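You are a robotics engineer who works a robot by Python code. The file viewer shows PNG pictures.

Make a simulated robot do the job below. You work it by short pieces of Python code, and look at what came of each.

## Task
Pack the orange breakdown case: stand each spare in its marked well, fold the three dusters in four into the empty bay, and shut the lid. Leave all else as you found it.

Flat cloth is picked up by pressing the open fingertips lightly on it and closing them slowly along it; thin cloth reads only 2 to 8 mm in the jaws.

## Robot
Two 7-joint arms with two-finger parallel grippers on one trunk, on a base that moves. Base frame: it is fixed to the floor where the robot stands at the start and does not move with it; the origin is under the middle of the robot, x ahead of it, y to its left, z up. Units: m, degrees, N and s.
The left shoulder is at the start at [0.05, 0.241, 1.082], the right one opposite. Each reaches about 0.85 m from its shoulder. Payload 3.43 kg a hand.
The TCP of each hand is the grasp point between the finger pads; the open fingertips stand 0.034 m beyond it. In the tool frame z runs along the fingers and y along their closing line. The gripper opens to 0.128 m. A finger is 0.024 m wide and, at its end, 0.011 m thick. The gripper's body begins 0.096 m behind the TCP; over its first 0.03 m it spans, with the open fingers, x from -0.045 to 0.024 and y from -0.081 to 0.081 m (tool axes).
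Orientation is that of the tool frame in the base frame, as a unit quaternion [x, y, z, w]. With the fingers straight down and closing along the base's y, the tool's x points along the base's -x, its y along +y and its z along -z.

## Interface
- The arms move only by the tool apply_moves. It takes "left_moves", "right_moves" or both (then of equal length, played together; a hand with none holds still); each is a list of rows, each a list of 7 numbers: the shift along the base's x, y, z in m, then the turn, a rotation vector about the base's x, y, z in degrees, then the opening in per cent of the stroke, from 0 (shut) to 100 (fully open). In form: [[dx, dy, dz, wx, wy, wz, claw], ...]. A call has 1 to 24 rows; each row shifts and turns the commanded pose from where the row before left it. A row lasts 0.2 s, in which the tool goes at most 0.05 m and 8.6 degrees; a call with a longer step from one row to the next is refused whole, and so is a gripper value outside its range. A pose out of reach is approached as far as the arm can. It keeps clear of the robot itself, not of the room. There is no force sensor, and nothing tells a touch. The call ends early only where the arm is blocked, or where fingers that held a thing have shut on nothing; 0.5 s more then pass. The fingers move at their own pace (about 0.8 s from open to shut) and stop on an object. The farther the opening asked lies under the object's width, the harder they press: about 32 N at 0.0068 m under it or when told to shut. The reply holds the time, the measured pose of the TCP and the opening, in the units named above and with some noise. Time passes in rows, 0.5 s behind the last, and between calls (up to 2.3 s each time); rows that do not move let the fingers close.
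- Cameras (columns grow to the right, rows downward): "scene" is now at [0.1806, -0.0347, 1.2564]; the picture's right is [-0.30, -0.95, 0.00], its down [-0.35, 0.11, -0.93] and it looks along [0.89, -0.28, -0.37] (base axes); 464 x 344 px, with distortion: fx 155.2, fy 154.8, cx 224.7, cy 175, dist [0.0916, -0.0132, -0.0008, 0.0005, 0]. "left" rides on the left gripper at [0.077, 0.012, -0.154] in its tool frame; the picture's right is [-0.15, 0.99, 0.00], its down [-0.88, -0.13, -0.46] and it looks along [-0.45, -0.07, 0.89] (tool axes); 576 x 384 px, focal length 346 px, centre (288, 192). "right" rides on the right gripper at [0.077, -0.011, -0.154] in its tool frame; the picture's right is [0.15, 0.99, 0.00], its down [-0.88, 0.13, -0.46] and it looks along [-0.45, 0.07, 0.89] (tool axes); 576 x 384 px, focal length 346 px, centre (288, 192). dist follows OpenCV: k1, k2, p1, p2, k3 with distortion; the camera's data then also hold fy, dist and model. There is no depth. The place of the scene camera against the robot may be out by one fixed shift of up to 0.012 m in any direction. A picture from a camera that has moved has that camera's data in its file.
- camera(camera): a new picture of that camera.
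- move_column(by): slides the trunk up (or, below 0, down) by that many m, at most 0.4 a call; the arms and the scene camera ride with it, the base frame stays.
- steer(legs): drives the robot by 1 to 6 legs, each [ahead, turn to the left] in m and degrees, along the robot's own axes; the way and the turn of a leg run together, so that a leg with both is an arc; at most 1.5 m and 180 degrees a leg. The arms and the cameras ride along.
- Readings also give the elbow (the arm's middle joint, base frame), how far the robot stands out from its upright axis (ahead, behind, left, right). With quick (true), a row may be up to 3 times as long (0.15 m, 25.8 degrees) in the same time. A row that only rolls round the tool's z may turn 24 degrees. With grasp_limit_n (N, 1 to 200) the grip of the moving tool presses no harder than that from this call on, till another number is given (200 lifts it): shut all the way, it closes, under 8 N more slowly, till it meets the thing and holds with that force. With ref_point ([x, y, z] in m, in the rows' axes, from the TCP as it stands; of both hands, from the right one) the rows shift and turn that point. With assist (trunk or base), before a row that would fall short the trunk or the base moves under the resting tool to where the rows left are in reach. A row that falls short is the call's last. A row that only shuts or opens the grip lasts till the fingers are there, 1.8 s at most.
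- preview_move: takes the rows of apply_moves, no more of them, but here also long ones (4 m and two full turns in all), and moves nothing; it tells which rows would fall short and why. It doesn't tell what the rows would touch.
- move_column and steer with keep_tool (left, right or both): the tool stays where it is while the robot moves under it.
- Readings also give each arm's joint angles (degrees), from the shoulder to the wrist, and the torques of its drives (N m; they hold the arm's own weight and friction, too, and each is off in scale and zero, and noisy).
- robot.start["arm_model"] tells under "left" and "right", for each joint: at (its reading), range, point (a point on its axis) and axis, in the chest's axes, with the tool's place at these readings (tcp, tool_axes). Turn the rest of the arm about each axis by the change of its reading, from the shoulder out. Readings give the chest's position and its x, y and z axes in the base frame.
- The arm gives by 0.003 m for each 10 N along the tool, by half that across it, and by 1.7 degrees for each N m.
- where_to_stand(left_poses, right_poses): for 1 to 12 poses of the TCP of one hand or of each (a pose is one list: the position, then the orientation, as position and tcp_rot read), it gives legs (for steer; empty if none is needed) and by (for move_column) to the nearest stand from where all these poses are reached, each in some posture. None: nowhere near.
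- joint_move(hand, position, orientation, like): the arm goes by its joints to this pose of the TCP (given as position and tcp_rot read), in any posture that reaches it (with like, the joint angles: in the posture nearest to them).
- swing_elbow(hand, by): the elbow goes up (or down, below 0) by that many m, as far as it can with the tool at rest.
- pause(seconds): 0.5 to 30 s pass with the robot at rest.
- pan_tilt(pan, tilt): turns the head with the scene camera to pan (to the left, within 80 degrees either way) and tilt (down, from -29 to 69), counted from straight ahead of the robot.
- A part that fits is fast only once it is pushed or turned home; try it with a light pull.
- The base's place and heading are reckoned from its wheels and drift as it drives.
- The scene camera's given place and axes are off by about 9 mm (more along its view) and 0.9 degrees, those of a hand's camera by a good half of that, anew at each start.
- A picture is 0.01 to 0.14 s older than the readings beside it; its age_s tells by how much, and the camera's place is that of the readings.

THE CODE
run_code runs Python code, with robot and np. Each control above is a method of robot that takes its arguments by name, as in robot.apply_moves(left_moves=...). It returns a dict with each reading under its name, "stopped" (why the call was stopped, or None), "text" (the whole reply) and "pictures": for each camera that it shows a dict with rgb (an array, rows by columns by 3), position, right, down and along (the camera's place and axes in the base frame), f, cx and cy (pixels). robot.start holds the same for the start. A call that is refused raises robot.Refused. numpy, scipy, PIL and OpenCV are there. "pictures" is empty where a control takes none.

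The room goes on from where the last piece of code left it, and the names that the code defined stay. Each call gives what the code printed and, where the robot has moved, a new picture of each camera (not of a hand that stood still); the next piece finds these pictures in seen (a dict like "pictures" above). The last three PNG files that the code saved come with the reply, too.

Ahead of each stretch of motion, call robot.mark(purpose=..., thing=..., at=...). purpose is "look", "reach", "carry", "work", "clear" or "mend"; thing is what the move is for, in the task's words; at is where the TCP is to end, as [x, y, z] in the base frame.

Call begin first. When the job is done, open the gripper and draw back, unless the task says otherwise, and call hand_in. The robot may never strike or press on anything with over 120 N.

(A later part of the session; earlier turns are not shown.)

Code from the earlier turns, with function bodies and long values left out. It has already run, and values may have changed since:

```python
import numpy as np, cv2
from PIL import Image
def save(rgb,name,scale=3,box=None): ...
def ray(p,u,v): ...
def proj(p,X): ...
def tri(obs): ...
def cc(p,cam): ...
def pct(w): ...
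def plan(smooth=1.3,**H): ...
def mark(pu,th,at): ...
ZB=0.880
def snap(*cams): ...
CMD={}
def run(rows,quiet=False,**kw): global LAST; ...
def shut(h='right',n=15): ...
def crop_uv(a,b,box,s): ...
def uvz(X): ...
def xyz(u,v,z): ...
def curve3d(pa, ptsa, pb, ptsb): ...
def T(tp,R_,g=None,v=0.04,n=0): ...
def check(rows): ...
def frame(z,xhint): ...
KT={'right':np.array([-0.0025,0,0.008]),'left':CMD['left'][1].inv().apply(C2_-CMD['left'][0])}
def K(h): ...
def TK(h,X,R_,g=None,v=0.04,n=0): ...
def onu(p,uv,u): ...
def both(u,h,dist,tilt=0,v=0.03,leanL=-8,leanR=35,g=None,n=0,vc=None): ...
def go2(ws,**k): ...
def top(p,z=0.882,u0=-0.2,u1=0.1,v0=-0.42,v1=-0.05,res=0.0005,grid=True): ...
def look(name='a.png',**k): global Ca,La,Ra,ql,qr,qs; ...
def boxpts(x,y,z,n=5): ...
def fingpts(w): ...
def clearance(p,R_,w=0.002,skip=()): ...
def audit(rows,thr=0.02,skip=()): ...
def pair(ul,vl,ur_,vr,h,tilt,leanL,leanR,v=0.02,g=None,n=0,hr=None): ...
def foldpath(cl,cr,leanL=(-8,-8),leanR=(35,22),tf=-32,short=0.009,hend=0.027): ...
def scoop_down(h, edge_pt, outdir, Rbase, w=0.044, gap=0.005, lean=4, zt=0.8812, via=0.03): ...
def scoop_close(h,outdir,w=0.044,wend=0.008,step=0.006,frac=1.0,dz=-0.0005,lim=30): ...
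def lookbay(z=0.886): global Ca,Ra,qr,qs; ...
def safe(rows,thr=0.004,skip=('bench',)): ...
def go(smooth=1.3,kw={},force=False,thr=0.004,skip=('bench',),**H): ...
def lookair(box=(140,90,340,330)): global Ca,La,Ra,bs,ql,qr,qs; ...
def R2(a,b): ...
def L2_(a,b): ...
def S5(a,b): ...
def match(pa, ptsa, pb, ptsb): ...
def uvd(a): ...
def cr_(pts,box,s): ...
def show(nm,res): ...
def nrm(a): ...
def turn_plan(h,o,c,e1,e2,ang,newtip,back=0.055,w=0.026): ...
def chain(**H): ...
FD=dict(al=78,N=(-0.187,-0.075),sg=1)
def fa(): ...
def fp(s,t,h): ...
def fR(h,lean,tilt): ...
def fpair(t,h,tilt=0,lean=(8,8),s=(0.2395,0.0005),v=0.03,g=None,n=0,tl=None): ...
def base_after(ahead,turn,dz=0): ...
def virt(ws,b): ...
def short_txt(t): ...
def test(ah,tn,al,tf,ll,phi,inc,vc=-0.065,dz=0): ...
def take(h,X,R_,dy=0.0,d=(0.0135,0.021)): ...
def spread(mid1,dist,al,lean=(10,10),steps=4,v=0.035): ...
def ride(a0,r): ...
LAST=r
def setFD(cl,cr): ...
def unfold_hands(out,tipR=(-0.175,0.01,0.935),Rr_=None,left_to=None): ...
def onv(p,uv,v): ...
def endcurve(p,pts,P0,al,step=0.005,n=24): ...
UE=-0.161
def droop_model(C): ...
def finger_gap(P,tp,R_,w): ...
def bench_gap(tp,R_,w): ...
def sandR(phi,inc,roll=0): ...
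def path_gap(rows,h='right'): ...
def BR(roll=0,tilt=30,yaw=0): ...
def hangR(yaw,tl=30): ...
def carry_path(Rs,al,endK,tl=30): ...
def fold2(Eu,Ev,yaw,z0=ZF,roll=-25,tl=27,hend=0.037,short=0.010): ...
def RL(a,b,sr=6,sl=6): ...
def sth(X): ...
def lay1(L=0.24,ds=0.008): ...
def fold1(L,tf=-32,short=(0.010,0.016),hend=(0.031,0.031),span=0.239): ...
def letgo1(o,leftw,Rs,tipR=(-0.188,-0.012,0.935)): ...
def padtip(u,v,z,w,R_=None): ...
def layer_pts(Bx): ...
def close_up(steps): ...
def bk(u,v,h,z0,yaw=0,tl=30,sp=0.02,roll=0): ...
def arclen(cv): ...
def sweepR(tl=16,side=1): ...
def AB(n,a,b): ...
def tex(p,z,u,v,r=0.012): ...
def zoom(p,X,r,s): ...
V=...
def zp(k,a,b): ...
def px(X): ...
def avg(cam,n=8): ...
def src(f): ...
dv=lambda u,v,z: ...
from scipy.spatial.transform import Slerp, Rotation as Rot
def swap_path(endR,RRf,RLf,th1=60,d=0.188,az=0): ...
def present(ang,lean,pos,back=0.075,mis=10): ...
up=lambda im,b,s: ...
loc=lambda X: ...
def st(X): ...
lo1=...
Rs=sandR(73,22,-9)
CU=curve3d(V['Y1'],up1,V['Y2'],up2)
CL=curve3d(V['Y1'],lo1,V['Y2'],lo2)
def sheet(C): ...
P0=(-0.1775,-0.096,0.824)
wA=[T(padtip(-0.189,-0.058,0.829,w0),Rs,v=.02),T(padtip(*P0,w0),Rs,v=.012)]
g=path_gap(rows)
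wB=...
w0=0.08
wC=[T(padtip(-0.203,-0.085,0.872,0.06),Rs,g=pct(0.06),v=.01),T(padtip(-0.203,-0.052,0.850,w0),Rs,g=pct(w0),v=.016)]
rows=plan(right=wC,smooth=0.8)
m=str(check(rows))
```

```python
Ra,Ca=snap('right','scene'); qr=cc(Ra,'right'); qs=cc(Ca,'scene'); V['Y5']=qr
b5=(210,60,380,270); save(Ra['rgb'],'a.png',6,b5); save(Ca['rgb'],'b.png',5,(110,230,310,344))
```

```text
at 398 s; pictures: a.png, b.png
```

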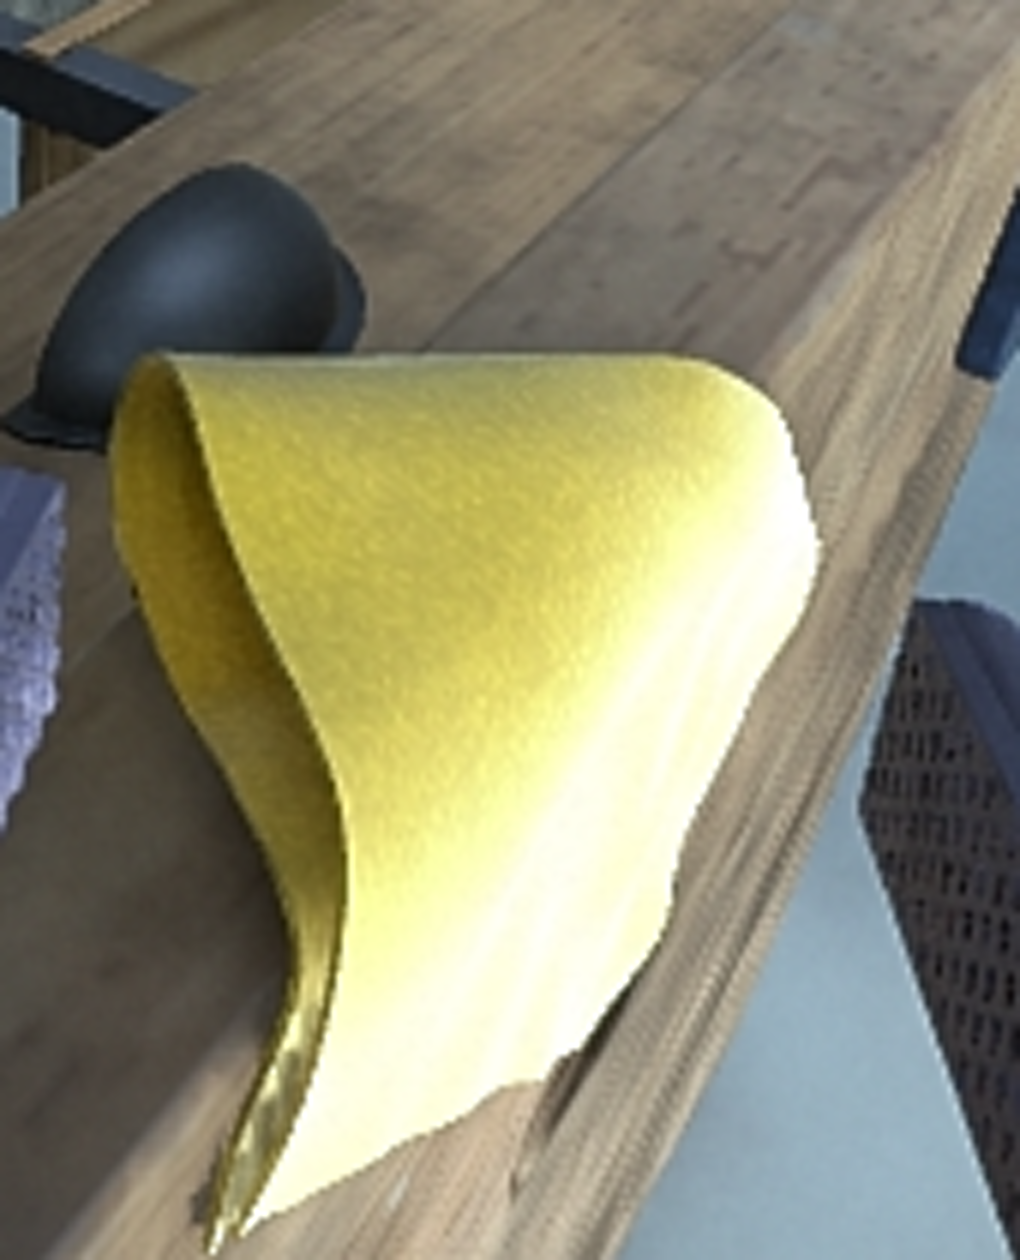

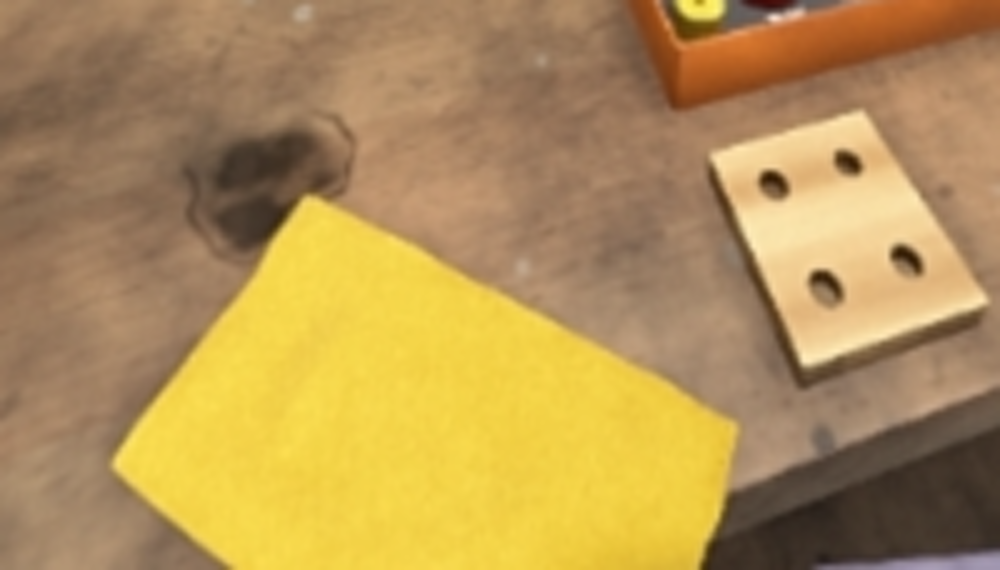

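```python
b3=(160,30,420,290)
lo3=cr_([(440,1035),(452,980),(450,940),(435,880),(410,790),(375,720),(335,665),(300,590),(288,510),(297,440),(320,408)],b3,4)
C13=curve3d(V['Y1'],lo1[3:],V['Y3'],lo3)
print(np.round([list(uvz(c[0]))+[c[1]] for c in C13],4))
def draw(q,box,s,Cs,name):
    im=up(q['rgb'],box,s).copy()
    for C,col in Cs:
        for X in C:
            a=np.array(proj(q,X)).ravel()[:2]; cv2.circle(im,(int((a[0]+.5-box[0])*s),int((a[1]+.5-box[1])*s)),3,col,-1)
    Image.fromarray(im).save(name)
Cs=[([c[0] for c in CL],(255,0,0)),([c[0] for c in CU],(0,0,255)),([xyz(UE,v,ZB) for v in np.arange(-0.3,0.02,0.02)],(0,255,0))]
draw(V['Y3'],b3,4,Cs,'a.png'); draw(V['Y5'],b5,5,Cs,'b.png'); draw(V['Y4'],b3,4,Cs,'c.png')
```

```text
[[-0.1662 -0.0492  0.8816  0.    ]
 [-0.1683 -0.055   0.8772  0.    ]
 [-0.1714 -0.0626  0.8693  0.    ]
 [-0.1722 -0.0734  0.8573  0.    ]
 [-0.172  -0.0821  0.8441  0.    ]
 [-0.1731 -0.0927  0.832   0.    ]
 [-0.1789 -0.1003  0.8254  0.    ]
 [-0.1876 -0.1047  0.8243  0.    ]
 [-0.1922 -0.1056  0.8263  0.0003]]
at 398 s; pictures: a.png, b.png, c.png
```

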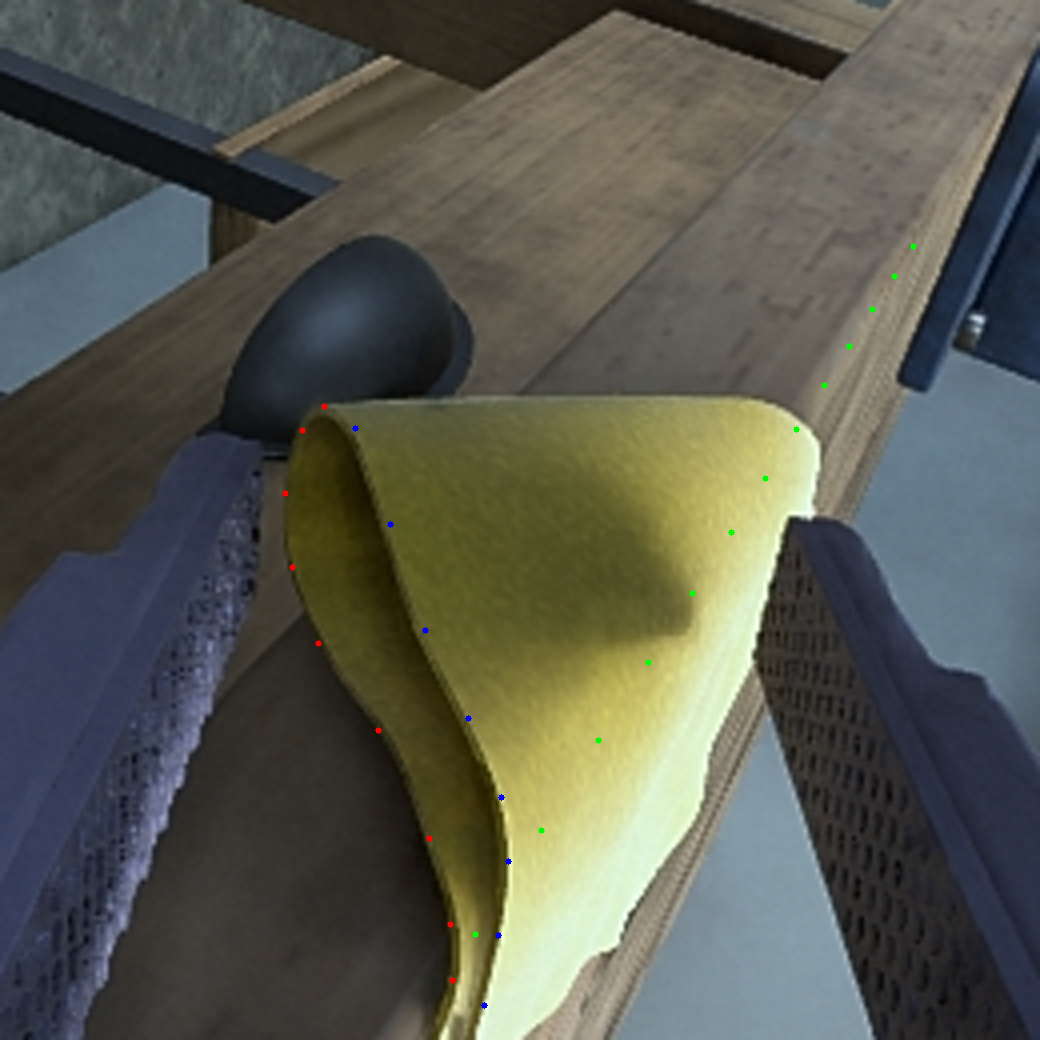

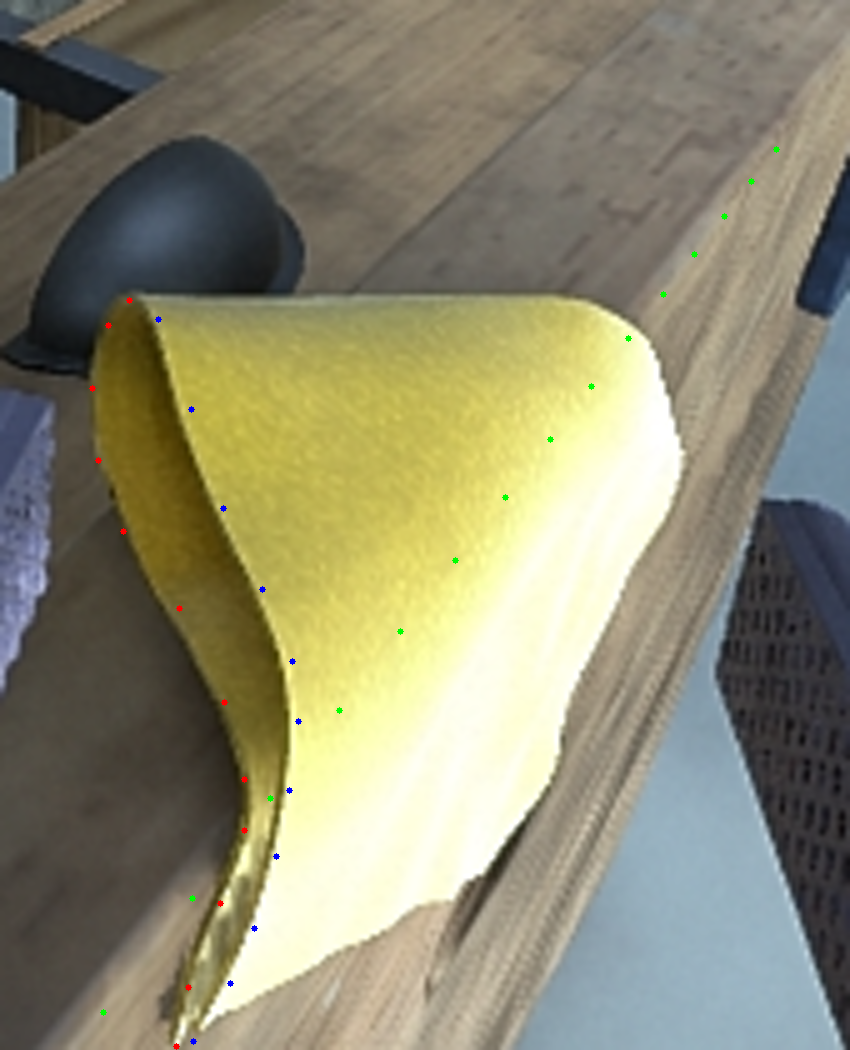

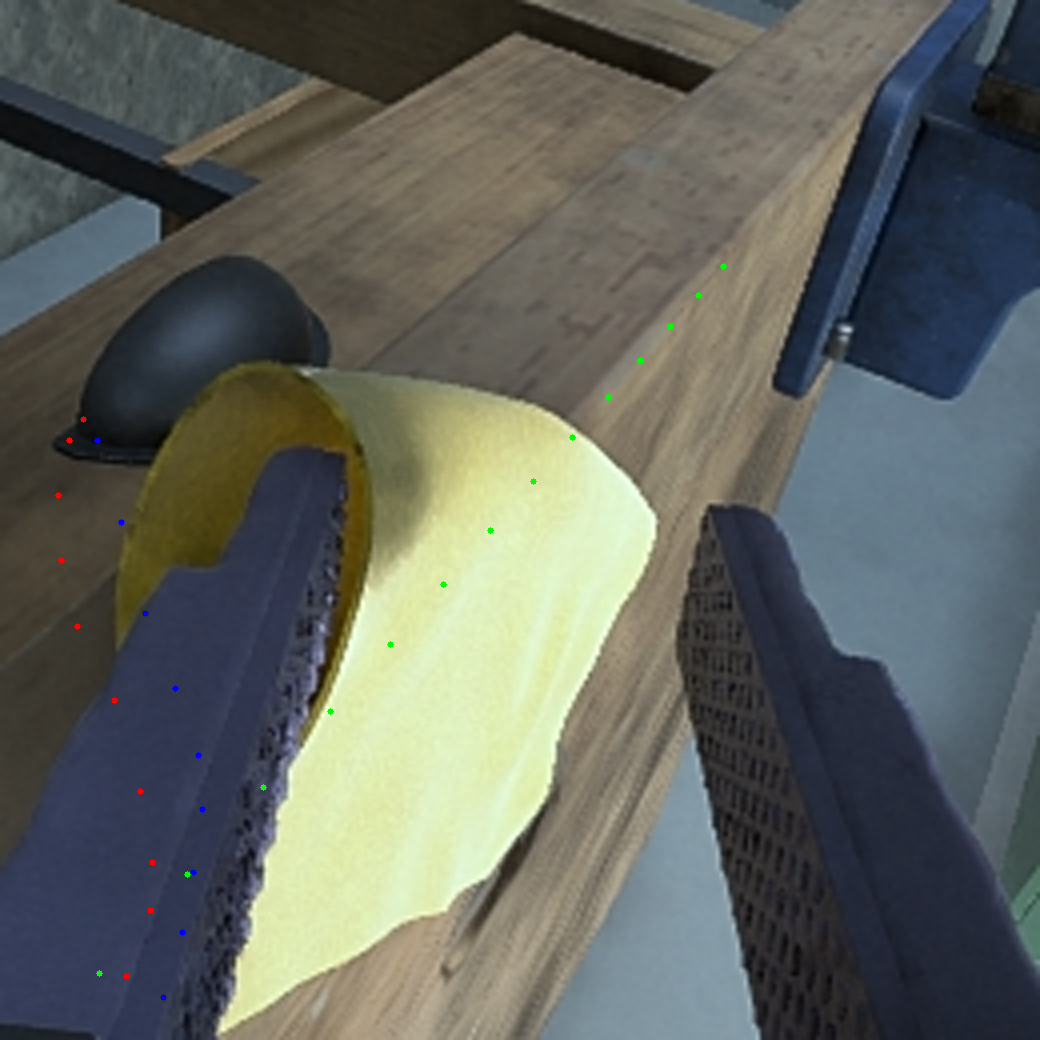

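```python
print('underside',[np.round(uvz(onu(V['Y3'],crop_uv(a,b,b3,4),UE)),3) for a,b in ((250,665),(530,388),(720,185))])
w0=0.10
wA=[T(padtip(-0.194,-0.068,0.820,w0),Rs,g=pct(w0),v=.016),T(padtip(-0.177,-0.116,0.811,w0),Rs,v=.013)]
wB=[T(padtip(-0.178,-0.116,0.824,w0),Rs,v=.007),T(padtip(-0.190,-0.116,0.833,w0),Rs,v=.007),T(padtip(-0.202,-0.116,0.848,0.09),Rs,g=pct(0.09),v=.008),T(padtip(-0.206,-0.115,0.866,0.07),Rs,g=pct(0.07),v=.008),T(padtip(-0.202,-0.113,0.877,0.056),Rs,g=pct(0.056),v=.008)]
rows=plan(right=wA,smooth=0.8); m=str(check(rows)); print(m); print(path_gap(rows))
print(path_gap(plan(right=wA+wB,smooth=0.6))); print(chain(right=wA+wB))
```

```text
underside [array([-0.161, -0.083,  0.831]), array([-0.161, -0.177,  0.832]), array([-0.161, -0.294,  0.83 ])]
every row is in reach
[[27. 23. 19. 14. 10.  6.  4.]
 [50. 38. 32. 28. 25. 22. 20.]
 [35. 32. 25. 16. 10.  8.  6.]]
[[26. 22. 18. 13.  9.  5.  4.  5. 10. 15. 21. 27. 31. 32. 29.]
 [48. 37. 31. 27. 24. 21. 25. 31. 37. 43. 45. 52. 50. 56. 52.]
 [34. 31. 23. 15.  9.  7.  2. -5. -5. -2. -5. -4.  2.  5.  6.]]
every row is in reach
at 398 s; pictures: scene
```

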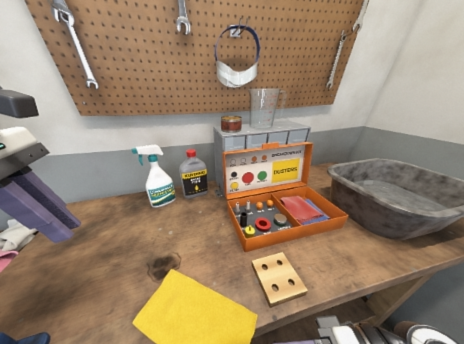

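```python
Xh,res=tri([(V['Y2'],458/2,231/2),(V['Y4'],*crop_uv(55,443,b3,4))]); print('handle',np.round(uvz(Xh),3),res)
w0=0.093
wA=[T(padtip(-0.194,-0.068,0.820,w0),Rs,g=pct(w0),v=.016),T(padtip(-0.177,-0.116,0.811,w0),Rs,v=.013)]
wB=[T(padtip(-0.178,-0.116,0.824,w0),Rs,v=.007),T(padtip(-0.190,-0.116,0.833,w0),Rs,v=.007),T(padtip(-0.202,-0.116,0.848,0.088),Rs,g=pct(0.088),v=.008),T(padtip(-0.206,-0.115,0.866,0.07),Rs,g=pct(0.07),v=.008),T(padtip(-0.202,-0.113,0.877,0.056),Rs,g=pct(0.056),v=.008)]
dh=np.linalg.norm(Xh-xyz(-0.177,-0.116,0.805)); print(dh)
rows=plan(right=wA,smooth=0.8); m=str(check(rows)); g=path_gap(rows); print(m,g.min(1))
if dh>0.04 and 'every row' in m and g.min()>=3:
    mark('reach','yellow duster: end of the folded strip',wA[-1]['p'])
    run(rows)
    V['Y6']=cc(snap('right')[0],'right')
    mark('work','yellow duster: lift the strip end',wB[-1]['p'])
    run(plan(right=wB,smooth=0.6))
    Ra,Ca=snap('right','scene'); qr=cc(Ra,'right'); qs=cc(Ca,'scene'); V['Y7']=qr
    save(V['Y6']['rgb'],'a.png',3,b3); save(Ra['rgb'],'b.png',4,b3)
```

```text
handle [-0.11  -0.181  0.754] [0.00029454502343909263, 0.0002945450234394487]
0.1060392360491935
every row is in reach [ 4. 13.  6.]
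right t 400.1 N 7 [0.4647 0.2236 0.8652] err [ 1.8  0.6 -1.1] w 0.0935 q [0.3, 40.3, -36.0, 121.4, -93.9, 47.1, -159.4] cz 1.1916
right t 402.4 N 10 [0.4393 0.216  0.9146] err [ 1.5  1.  -0.8] w 0.0565 q [-1.5, 47.0, -32.0, 132.5, -94.6, 46.9, -150.7] cz 1.1916
at 402 s; pictures: scene, right, a.png, b.png
```

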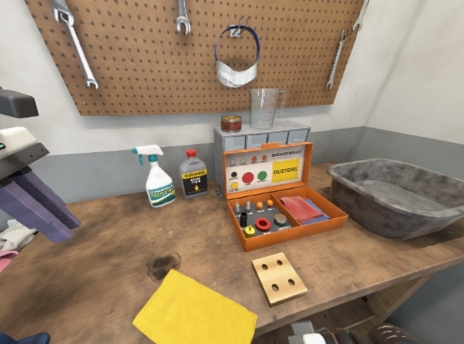

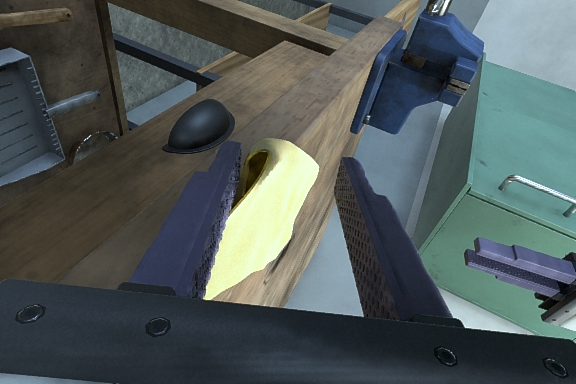

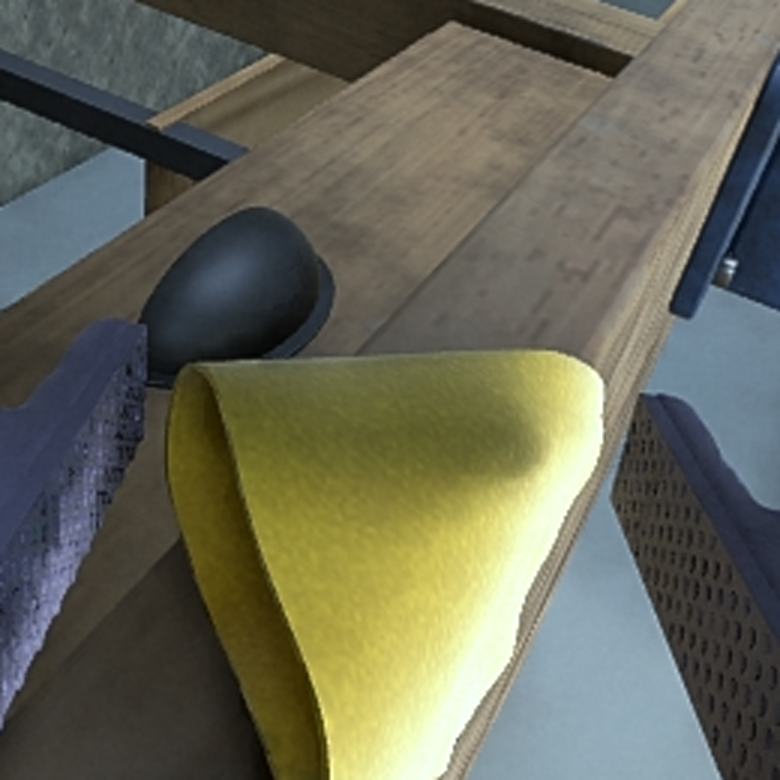

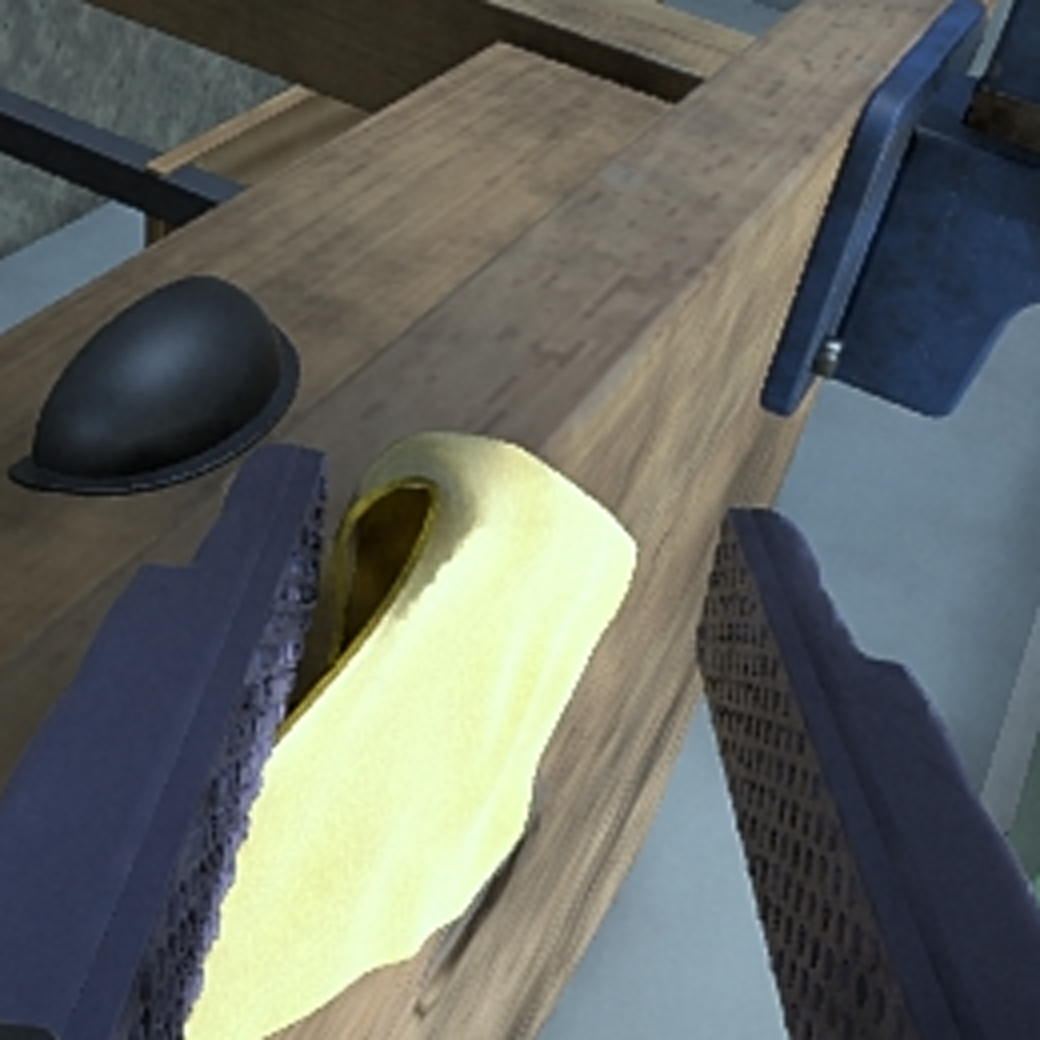

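```python
p=np.array(LAST['right_position']); R_=Rot.from_quat(LAST['right_tcp_rot']); w=LAST['right_grip_width']
pad=[p+R_.apply([x,-w/2,z]) for x in (-.011,.011) for z in np.arange(0.034,-0.02,-0.006)]
edge=[xyz(-0.1405-0.779*t,-0.033-0.627*t,0.886) for t in np.arange(0,0.121,0.01)]
draw(V['Y7'],(190,110,350,300),6,[(pad,(255,0,0)),(edge,(0,0,255)),([xyz(UE,v,ZB) for v in np.arange(-0.3,0.02,0.02)],(0,255,0))],'a.png')
for px_ in ((420,483),(440,510),(400,590),(340,665),(285,730),(345,540),(340,620)):
    o_,d_=ray(qr,*crop_uv(*px_,b3,4))
    # meet the upright plane through the flat end edge
    n=dv(0.627,-0.779,0); t=((edge[0]-o_)@n)/(d_@n); print(px_,np.round(uvz(o_+t*d_),4))
save(Ca['rgb'],'b.png',6,(170,260,330,344))
```

```text
(420, 483) [-0.2257 -0.1016  0.896 ]
(440, 510) [-0.2242 -0.1003  0.8998]
(400, 590) [-0.2155 -0.0933  0.8992]
(340, 665) [-0.2062 -0.0859  0.8959]
(285, 730) [-0.1979 -0.0792  0.8927]
(345, 540) [-0.2176 -0.0951  0.8899]
(340, 620) [-0.2102 -0.0891  0.8935]
at 402 s; pictures: a.png, b.png
```

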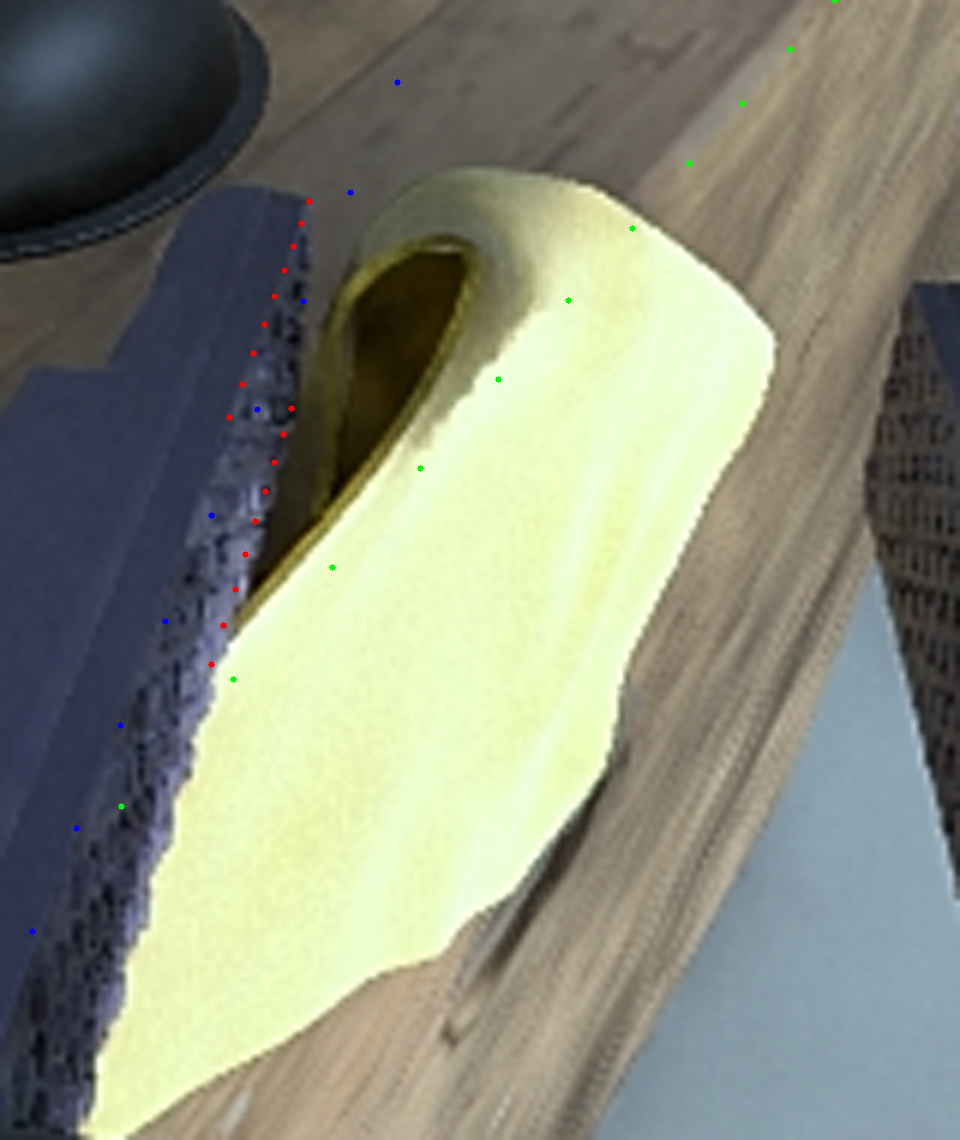

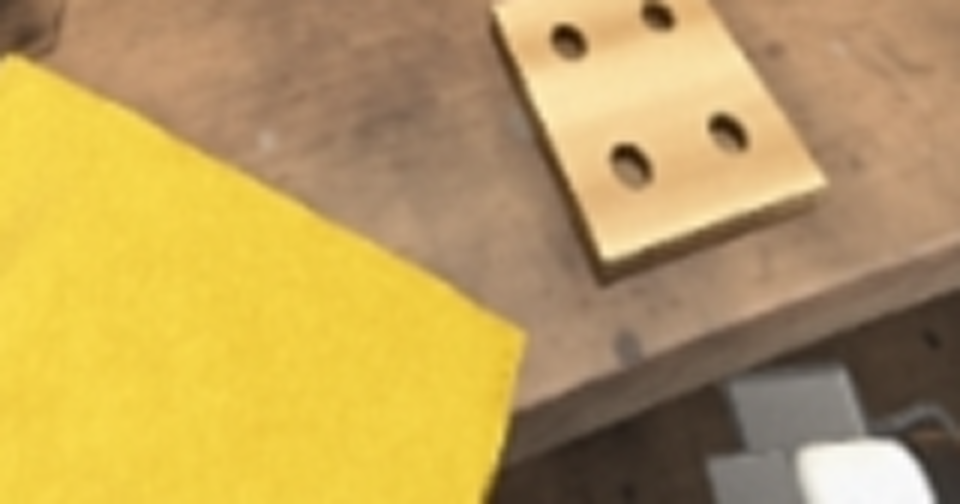

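```python
wD=[T(padtip(-0.196,-0.100,0.877,0.04),Rs,g=pct(0.04),v=.008),T(padtip(-0.187,-0.0935,0.877,0.028),Rs,g=pct(0.028),v=.007),T(padtip(-0.179,-0.0915,0.878,0.024),Rs,g=pct(0.024),v=.006)]
rows=plan(right=wD,smooth=0.6); m=str(check(rows)); g=path_gap(rows); print(m,g[0])
if 'every row' in m and g[0].min()>=3:
    mark('reach','yellow duster: middle of the strip end',wD[-1]['p'])
    run(rows)
    Ra,Ca=snap('right','scene'); qr=cc(Ra,'right'); qs=cc(Ca,'scene'); V['Y8']=qr
    p=np.array(LAST['right_position']); R_=Rot.from_quat(LAST['right_tcp_rot']); w=LAST['right_grip_width']
    pad=[p+R_.apply([x,-w/2,z]) for x in (-.011,.011) for z in np.arange(0.034,-0.02,-0.006)]
    draw(qr,(210,60,370,250),6,[(pad,(255,0,0)),(edge,(0,0,255))],'a.png'); save(Ca['rgb'],'b.png',6,(170,260,330,344))
```

```text
every row is in reach [28. 25. 23. 19. 14. 10.  6.]
right t 404.1 N 7 [0.4602 0.1857 0.9012] err [ 1.6  0.8 -0.5] w 0.0244 q [0.4, 47.3, -29.6, 125.5, -85.9, 49.3, -158.9] cz 1.1916
at 404 s; pictures: scene, right, a.png, b.png
```

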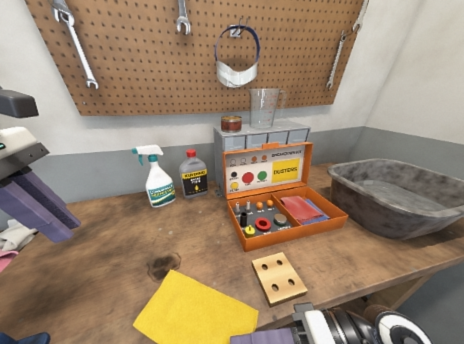

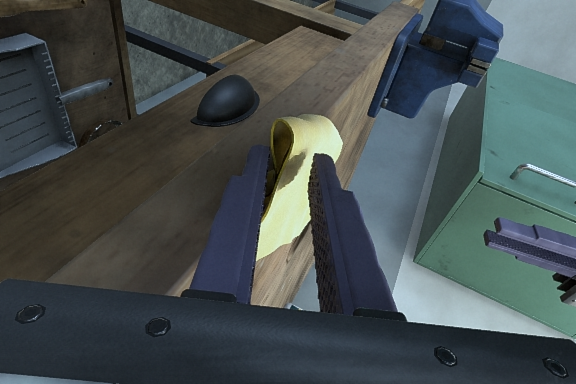

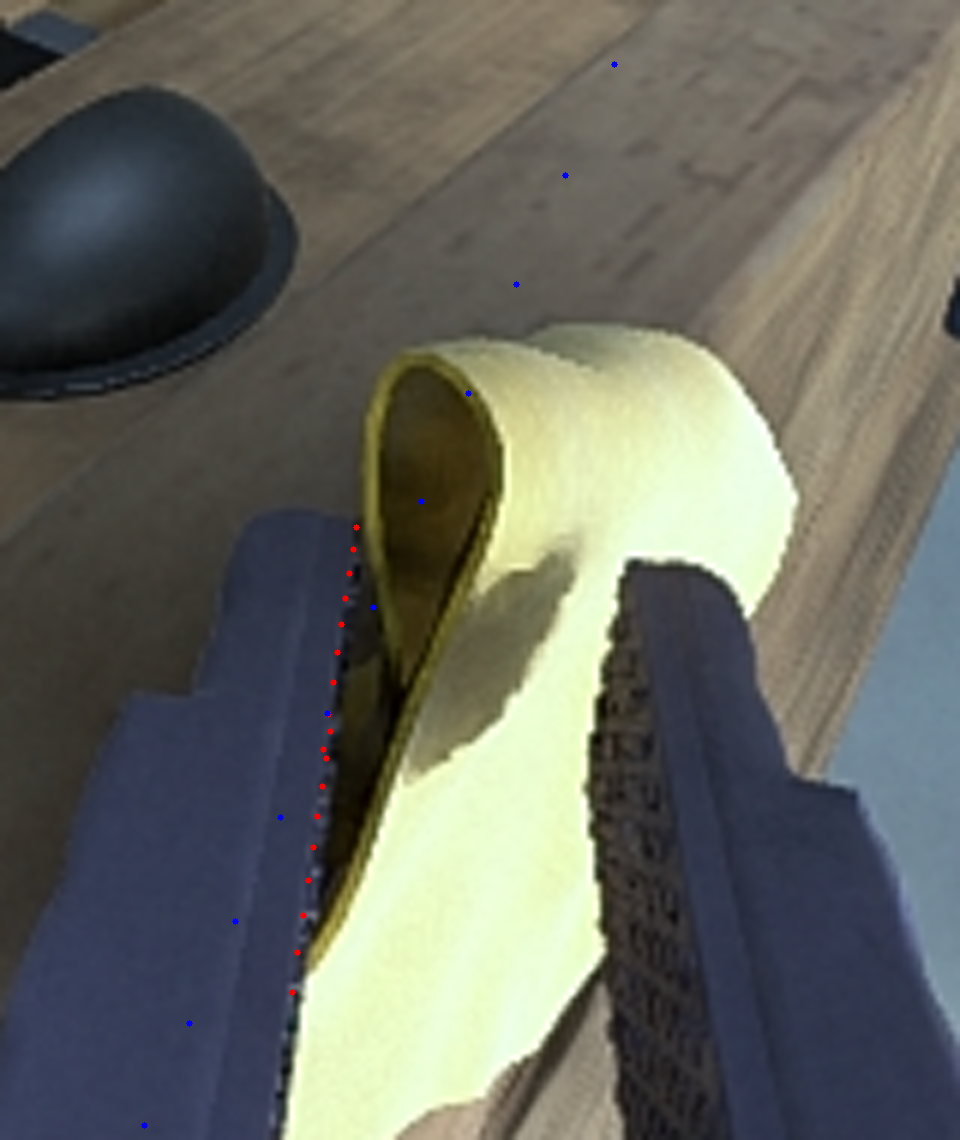

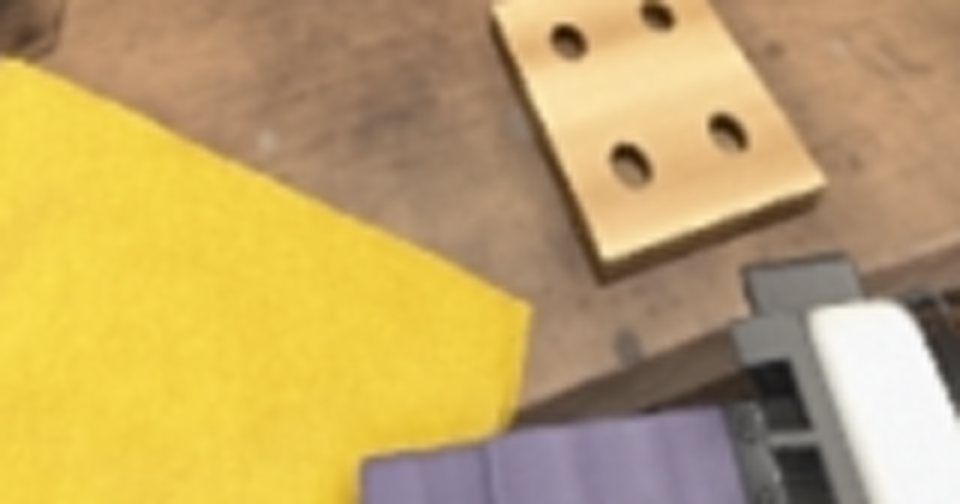

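```python
mark('reach','yellow duster: middle of the strip end',CMD['right'][0])
shut('right',30)
Ra,Ca=snap('right','scene'); qr=cc(Ra,'right'); qs=cc(Ca,'scene'); V['Y9']=qr
save(Ra['rgb'],'a.png',6,(210,60,370,250)); save(Ca['rgb'],'b.png',5,(110,230,310,344))
```

```text
right t 405.0 N 1 [0.4604 0.1857 0.9011] err [ 1.8  0.8 -0.6] w 0.0025 q [0.4, 47.3, -29.6, 125.5, -86.0, 49.3, -158.9] cz 1.1916
at 405 s; pictures: scene, right, a.png, b.png
```

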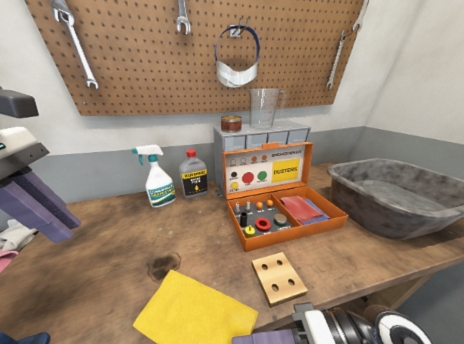

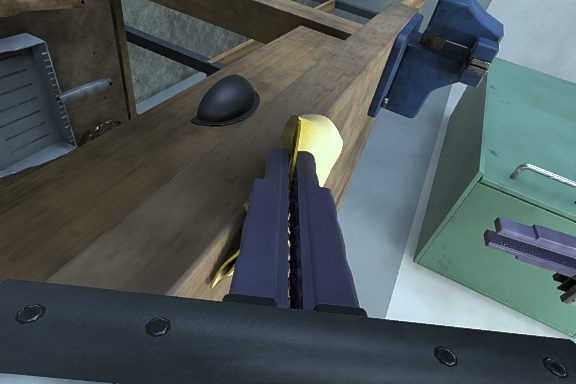

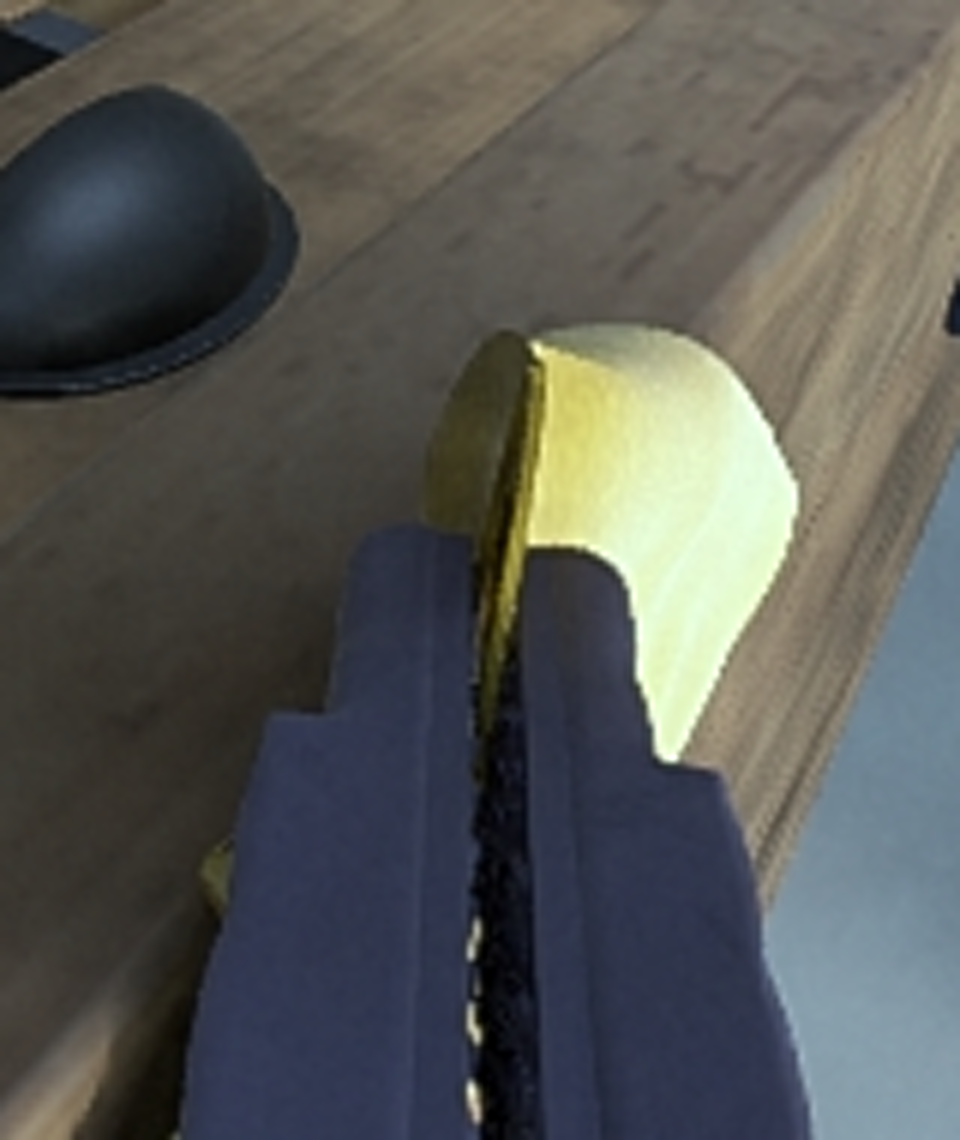

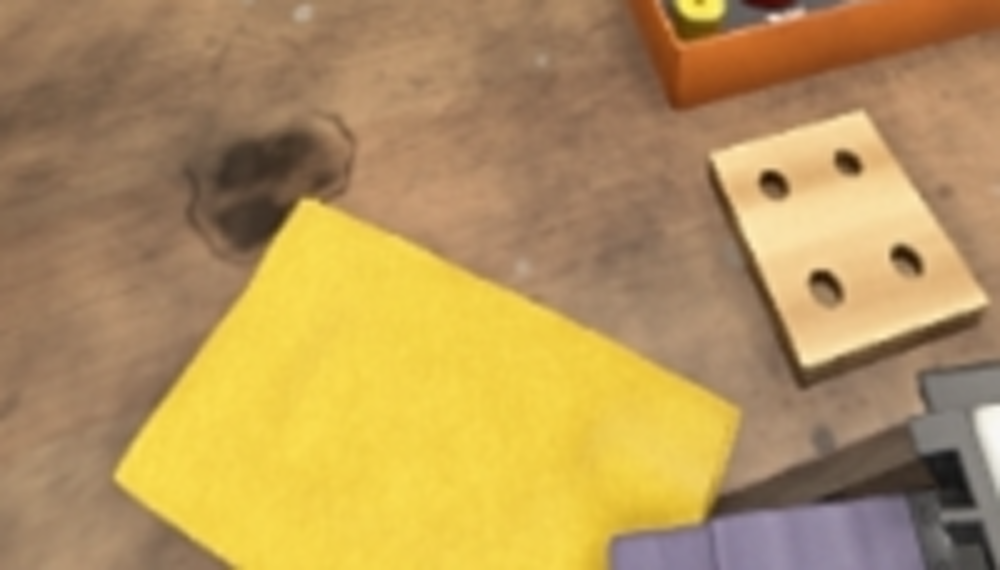

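```python
KT['right']=np.array([0.004,0,0.010])
wc=carry_path(Rs,FD['al']+3,xyz(0.095,0.243,1.225))
for w in wc: print(np.round(uvz(w['p']+w['R'].apply(KT['right'])),3),np.round(uvd(w['R'].apply([0,0,1])),2),np.round(uvd(w['R'].apply([1,0,0])),2),w['v'])
rows=plan(right=wc); print(len(rows['right'])); print(check(rows)); audit(rows,thr=0.04); print(chain(right=wc))
```

```text
[-0.181 -0.082  0.938] [ 0.22 -0.81 -0.55] [-0.96 -0.28  0.03] 0.02
[-0.127 -0.113  1.041] [-0.05 -0.57 -0.82] [-0.81 -0.46  0.37] 0.03
[-0.067 -0.112  1.153] [-0.19 -0.46 -0.87] [-0.32 -0.8   0.5 ] 0.035
[-0.024 -0.012  1.238] [ 0.21 -0.45 -0.87] [ 0.37 -0.78  0.5 ] 0.035
[0.095 0.243 1.225] [ 0.5   0.   -0.87] [ 0.87 -0.    0.5 ] 0.035
28
every row is in reach
right 28 {'bench': (-0.0081, 0), 'block': (0.0289, 0)}
every row is in reach
at 405 s; pictures: scene
```

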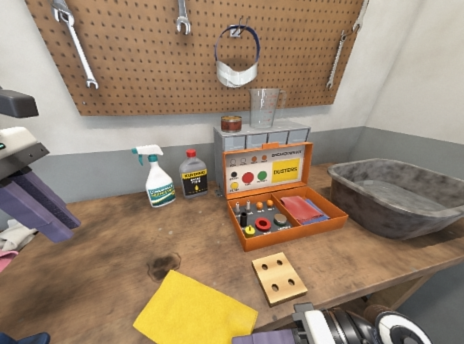

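```python
p,R_=CMD['right']; ks=[]
for r_ in rows['right']:
    p=p+np.array(r_[:3]); R_=Rot.from_rotvec(r_[3:6],degrees=True)*R_; ks.append(uvz(p+R_.apply(KT['right'])))
n1=next(i for i,k in enumerate(ks) if k[2]>1.19)+1; print(n1,np.round(ks[n1-1],3))
mark('carry','yellow duster',wc[-1]['p'])
rest={'right':rows['right'][n1:]}
run({'right':rows['right'][:n1]})
Ra,Ca,La=snap('right','scene','left'); qr=cc(Ra,'right'); qs=cc(Ca,'scene'); ql=cc(La,'left')
save(Ca['rgb'],'a.png',5,(130,130,330,330))
```

```text
16 [-0.042 -0.056  1.201]
right t 408.7 N 16 [0.6039 0.152  1.2063] err [ 2.  -0.3 -1.4] w 0.0027 q [96.8, 23.5, -57.6, 82.5, -69.7, 100.3, -29.2] cz 1.1902
at 409 s; pictures: scene, right, a.png
```

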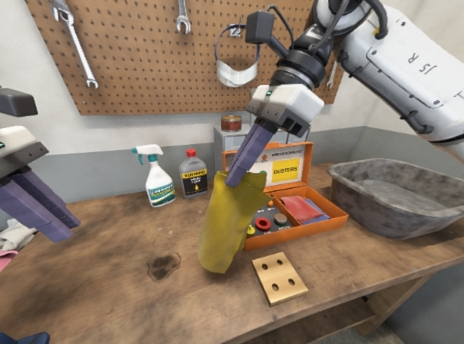

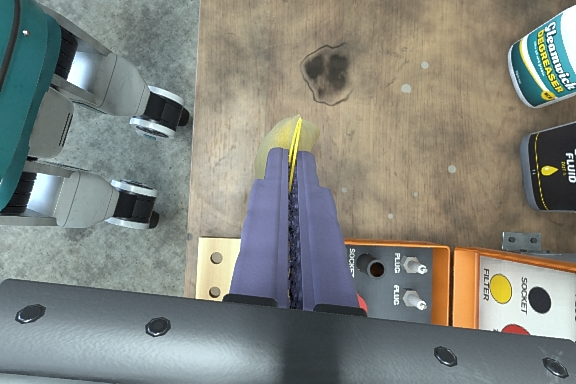

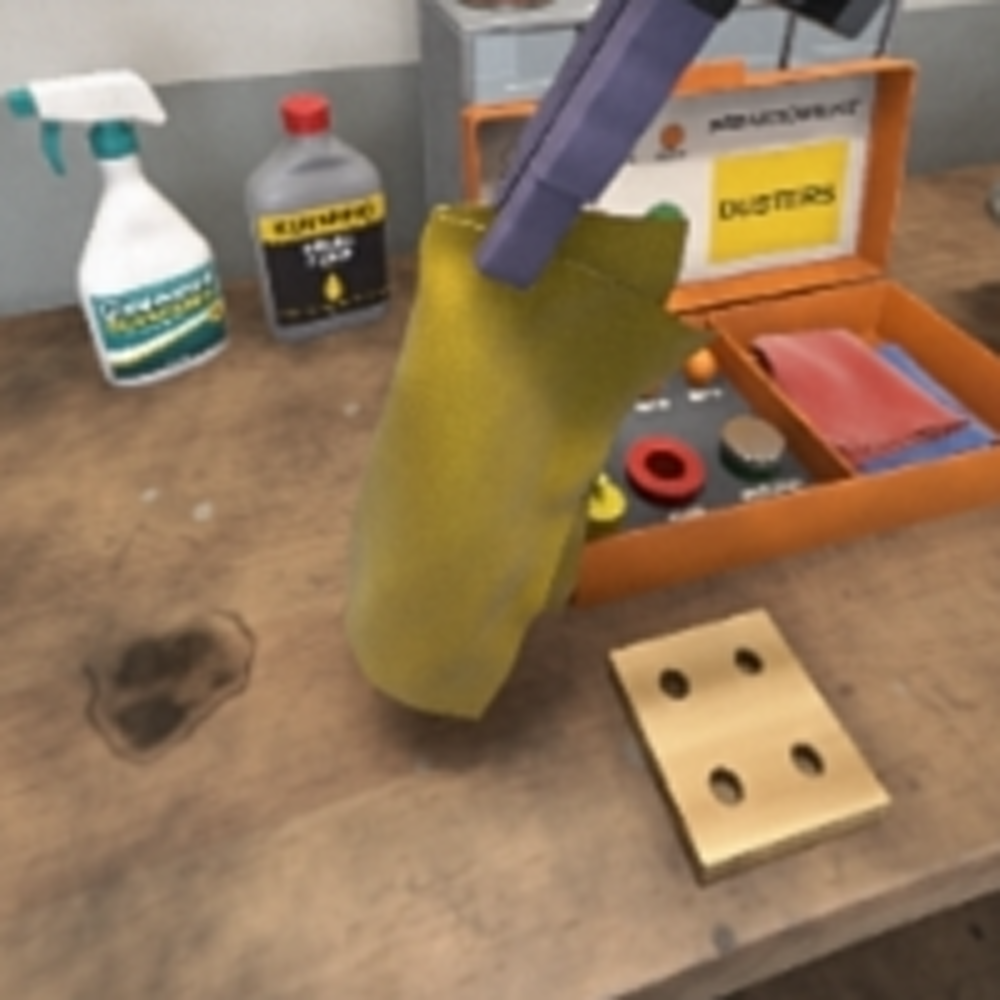

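```python
B_,pS=avg('scene',8); A_,pR=avg('right',4); qs=cc(pS,'scene'); qr=cc(pR,'right')
bs=(190,150,290,285); save(B_,'a.png',9,bs); save(A_,'b.png',8,(240,100,350,220))
p=np.array(LAST['right_position']); R_=Rot.from_quat(LAST['right_tcp_rot'])
def intool(a,b,box,s,y=0):
    o_,d_=ray(qs,*crop_uv(a,b,box,s)); ol=R_.inv().apply(o_-p); dl=R_.inv().apply(d_); t=(y-ol[1])/dl[1]; return np.round(ol+t*dl,4)
print(np.round(R_.inv().apply([0,0,-1]),3), np.round(R_.inv().apply(qs['position']-p),3))
for nm,px_ in (('spine top',(432,208)),('far corner',(688,215)),('near corner',(708,338)),('near at finger',(555,255)),('far at finger',(585,205))): print(nm,intool(*px_,(130,130,330,330),5))
```

```text
[-0.502  0.006  0.865] [ 0.129 -0.255 -0.081]
spine top [0.0335 0.     0.0214]
far corner [-0.0633  0.     -0.0179]
near corner [-0.111  0.     0.029]
near at finger [-0.0221  0.      0.02  ]
far at finger [-0.0209  0.     -0.0041]
at 410 s; pictures: a.png, b.png
```

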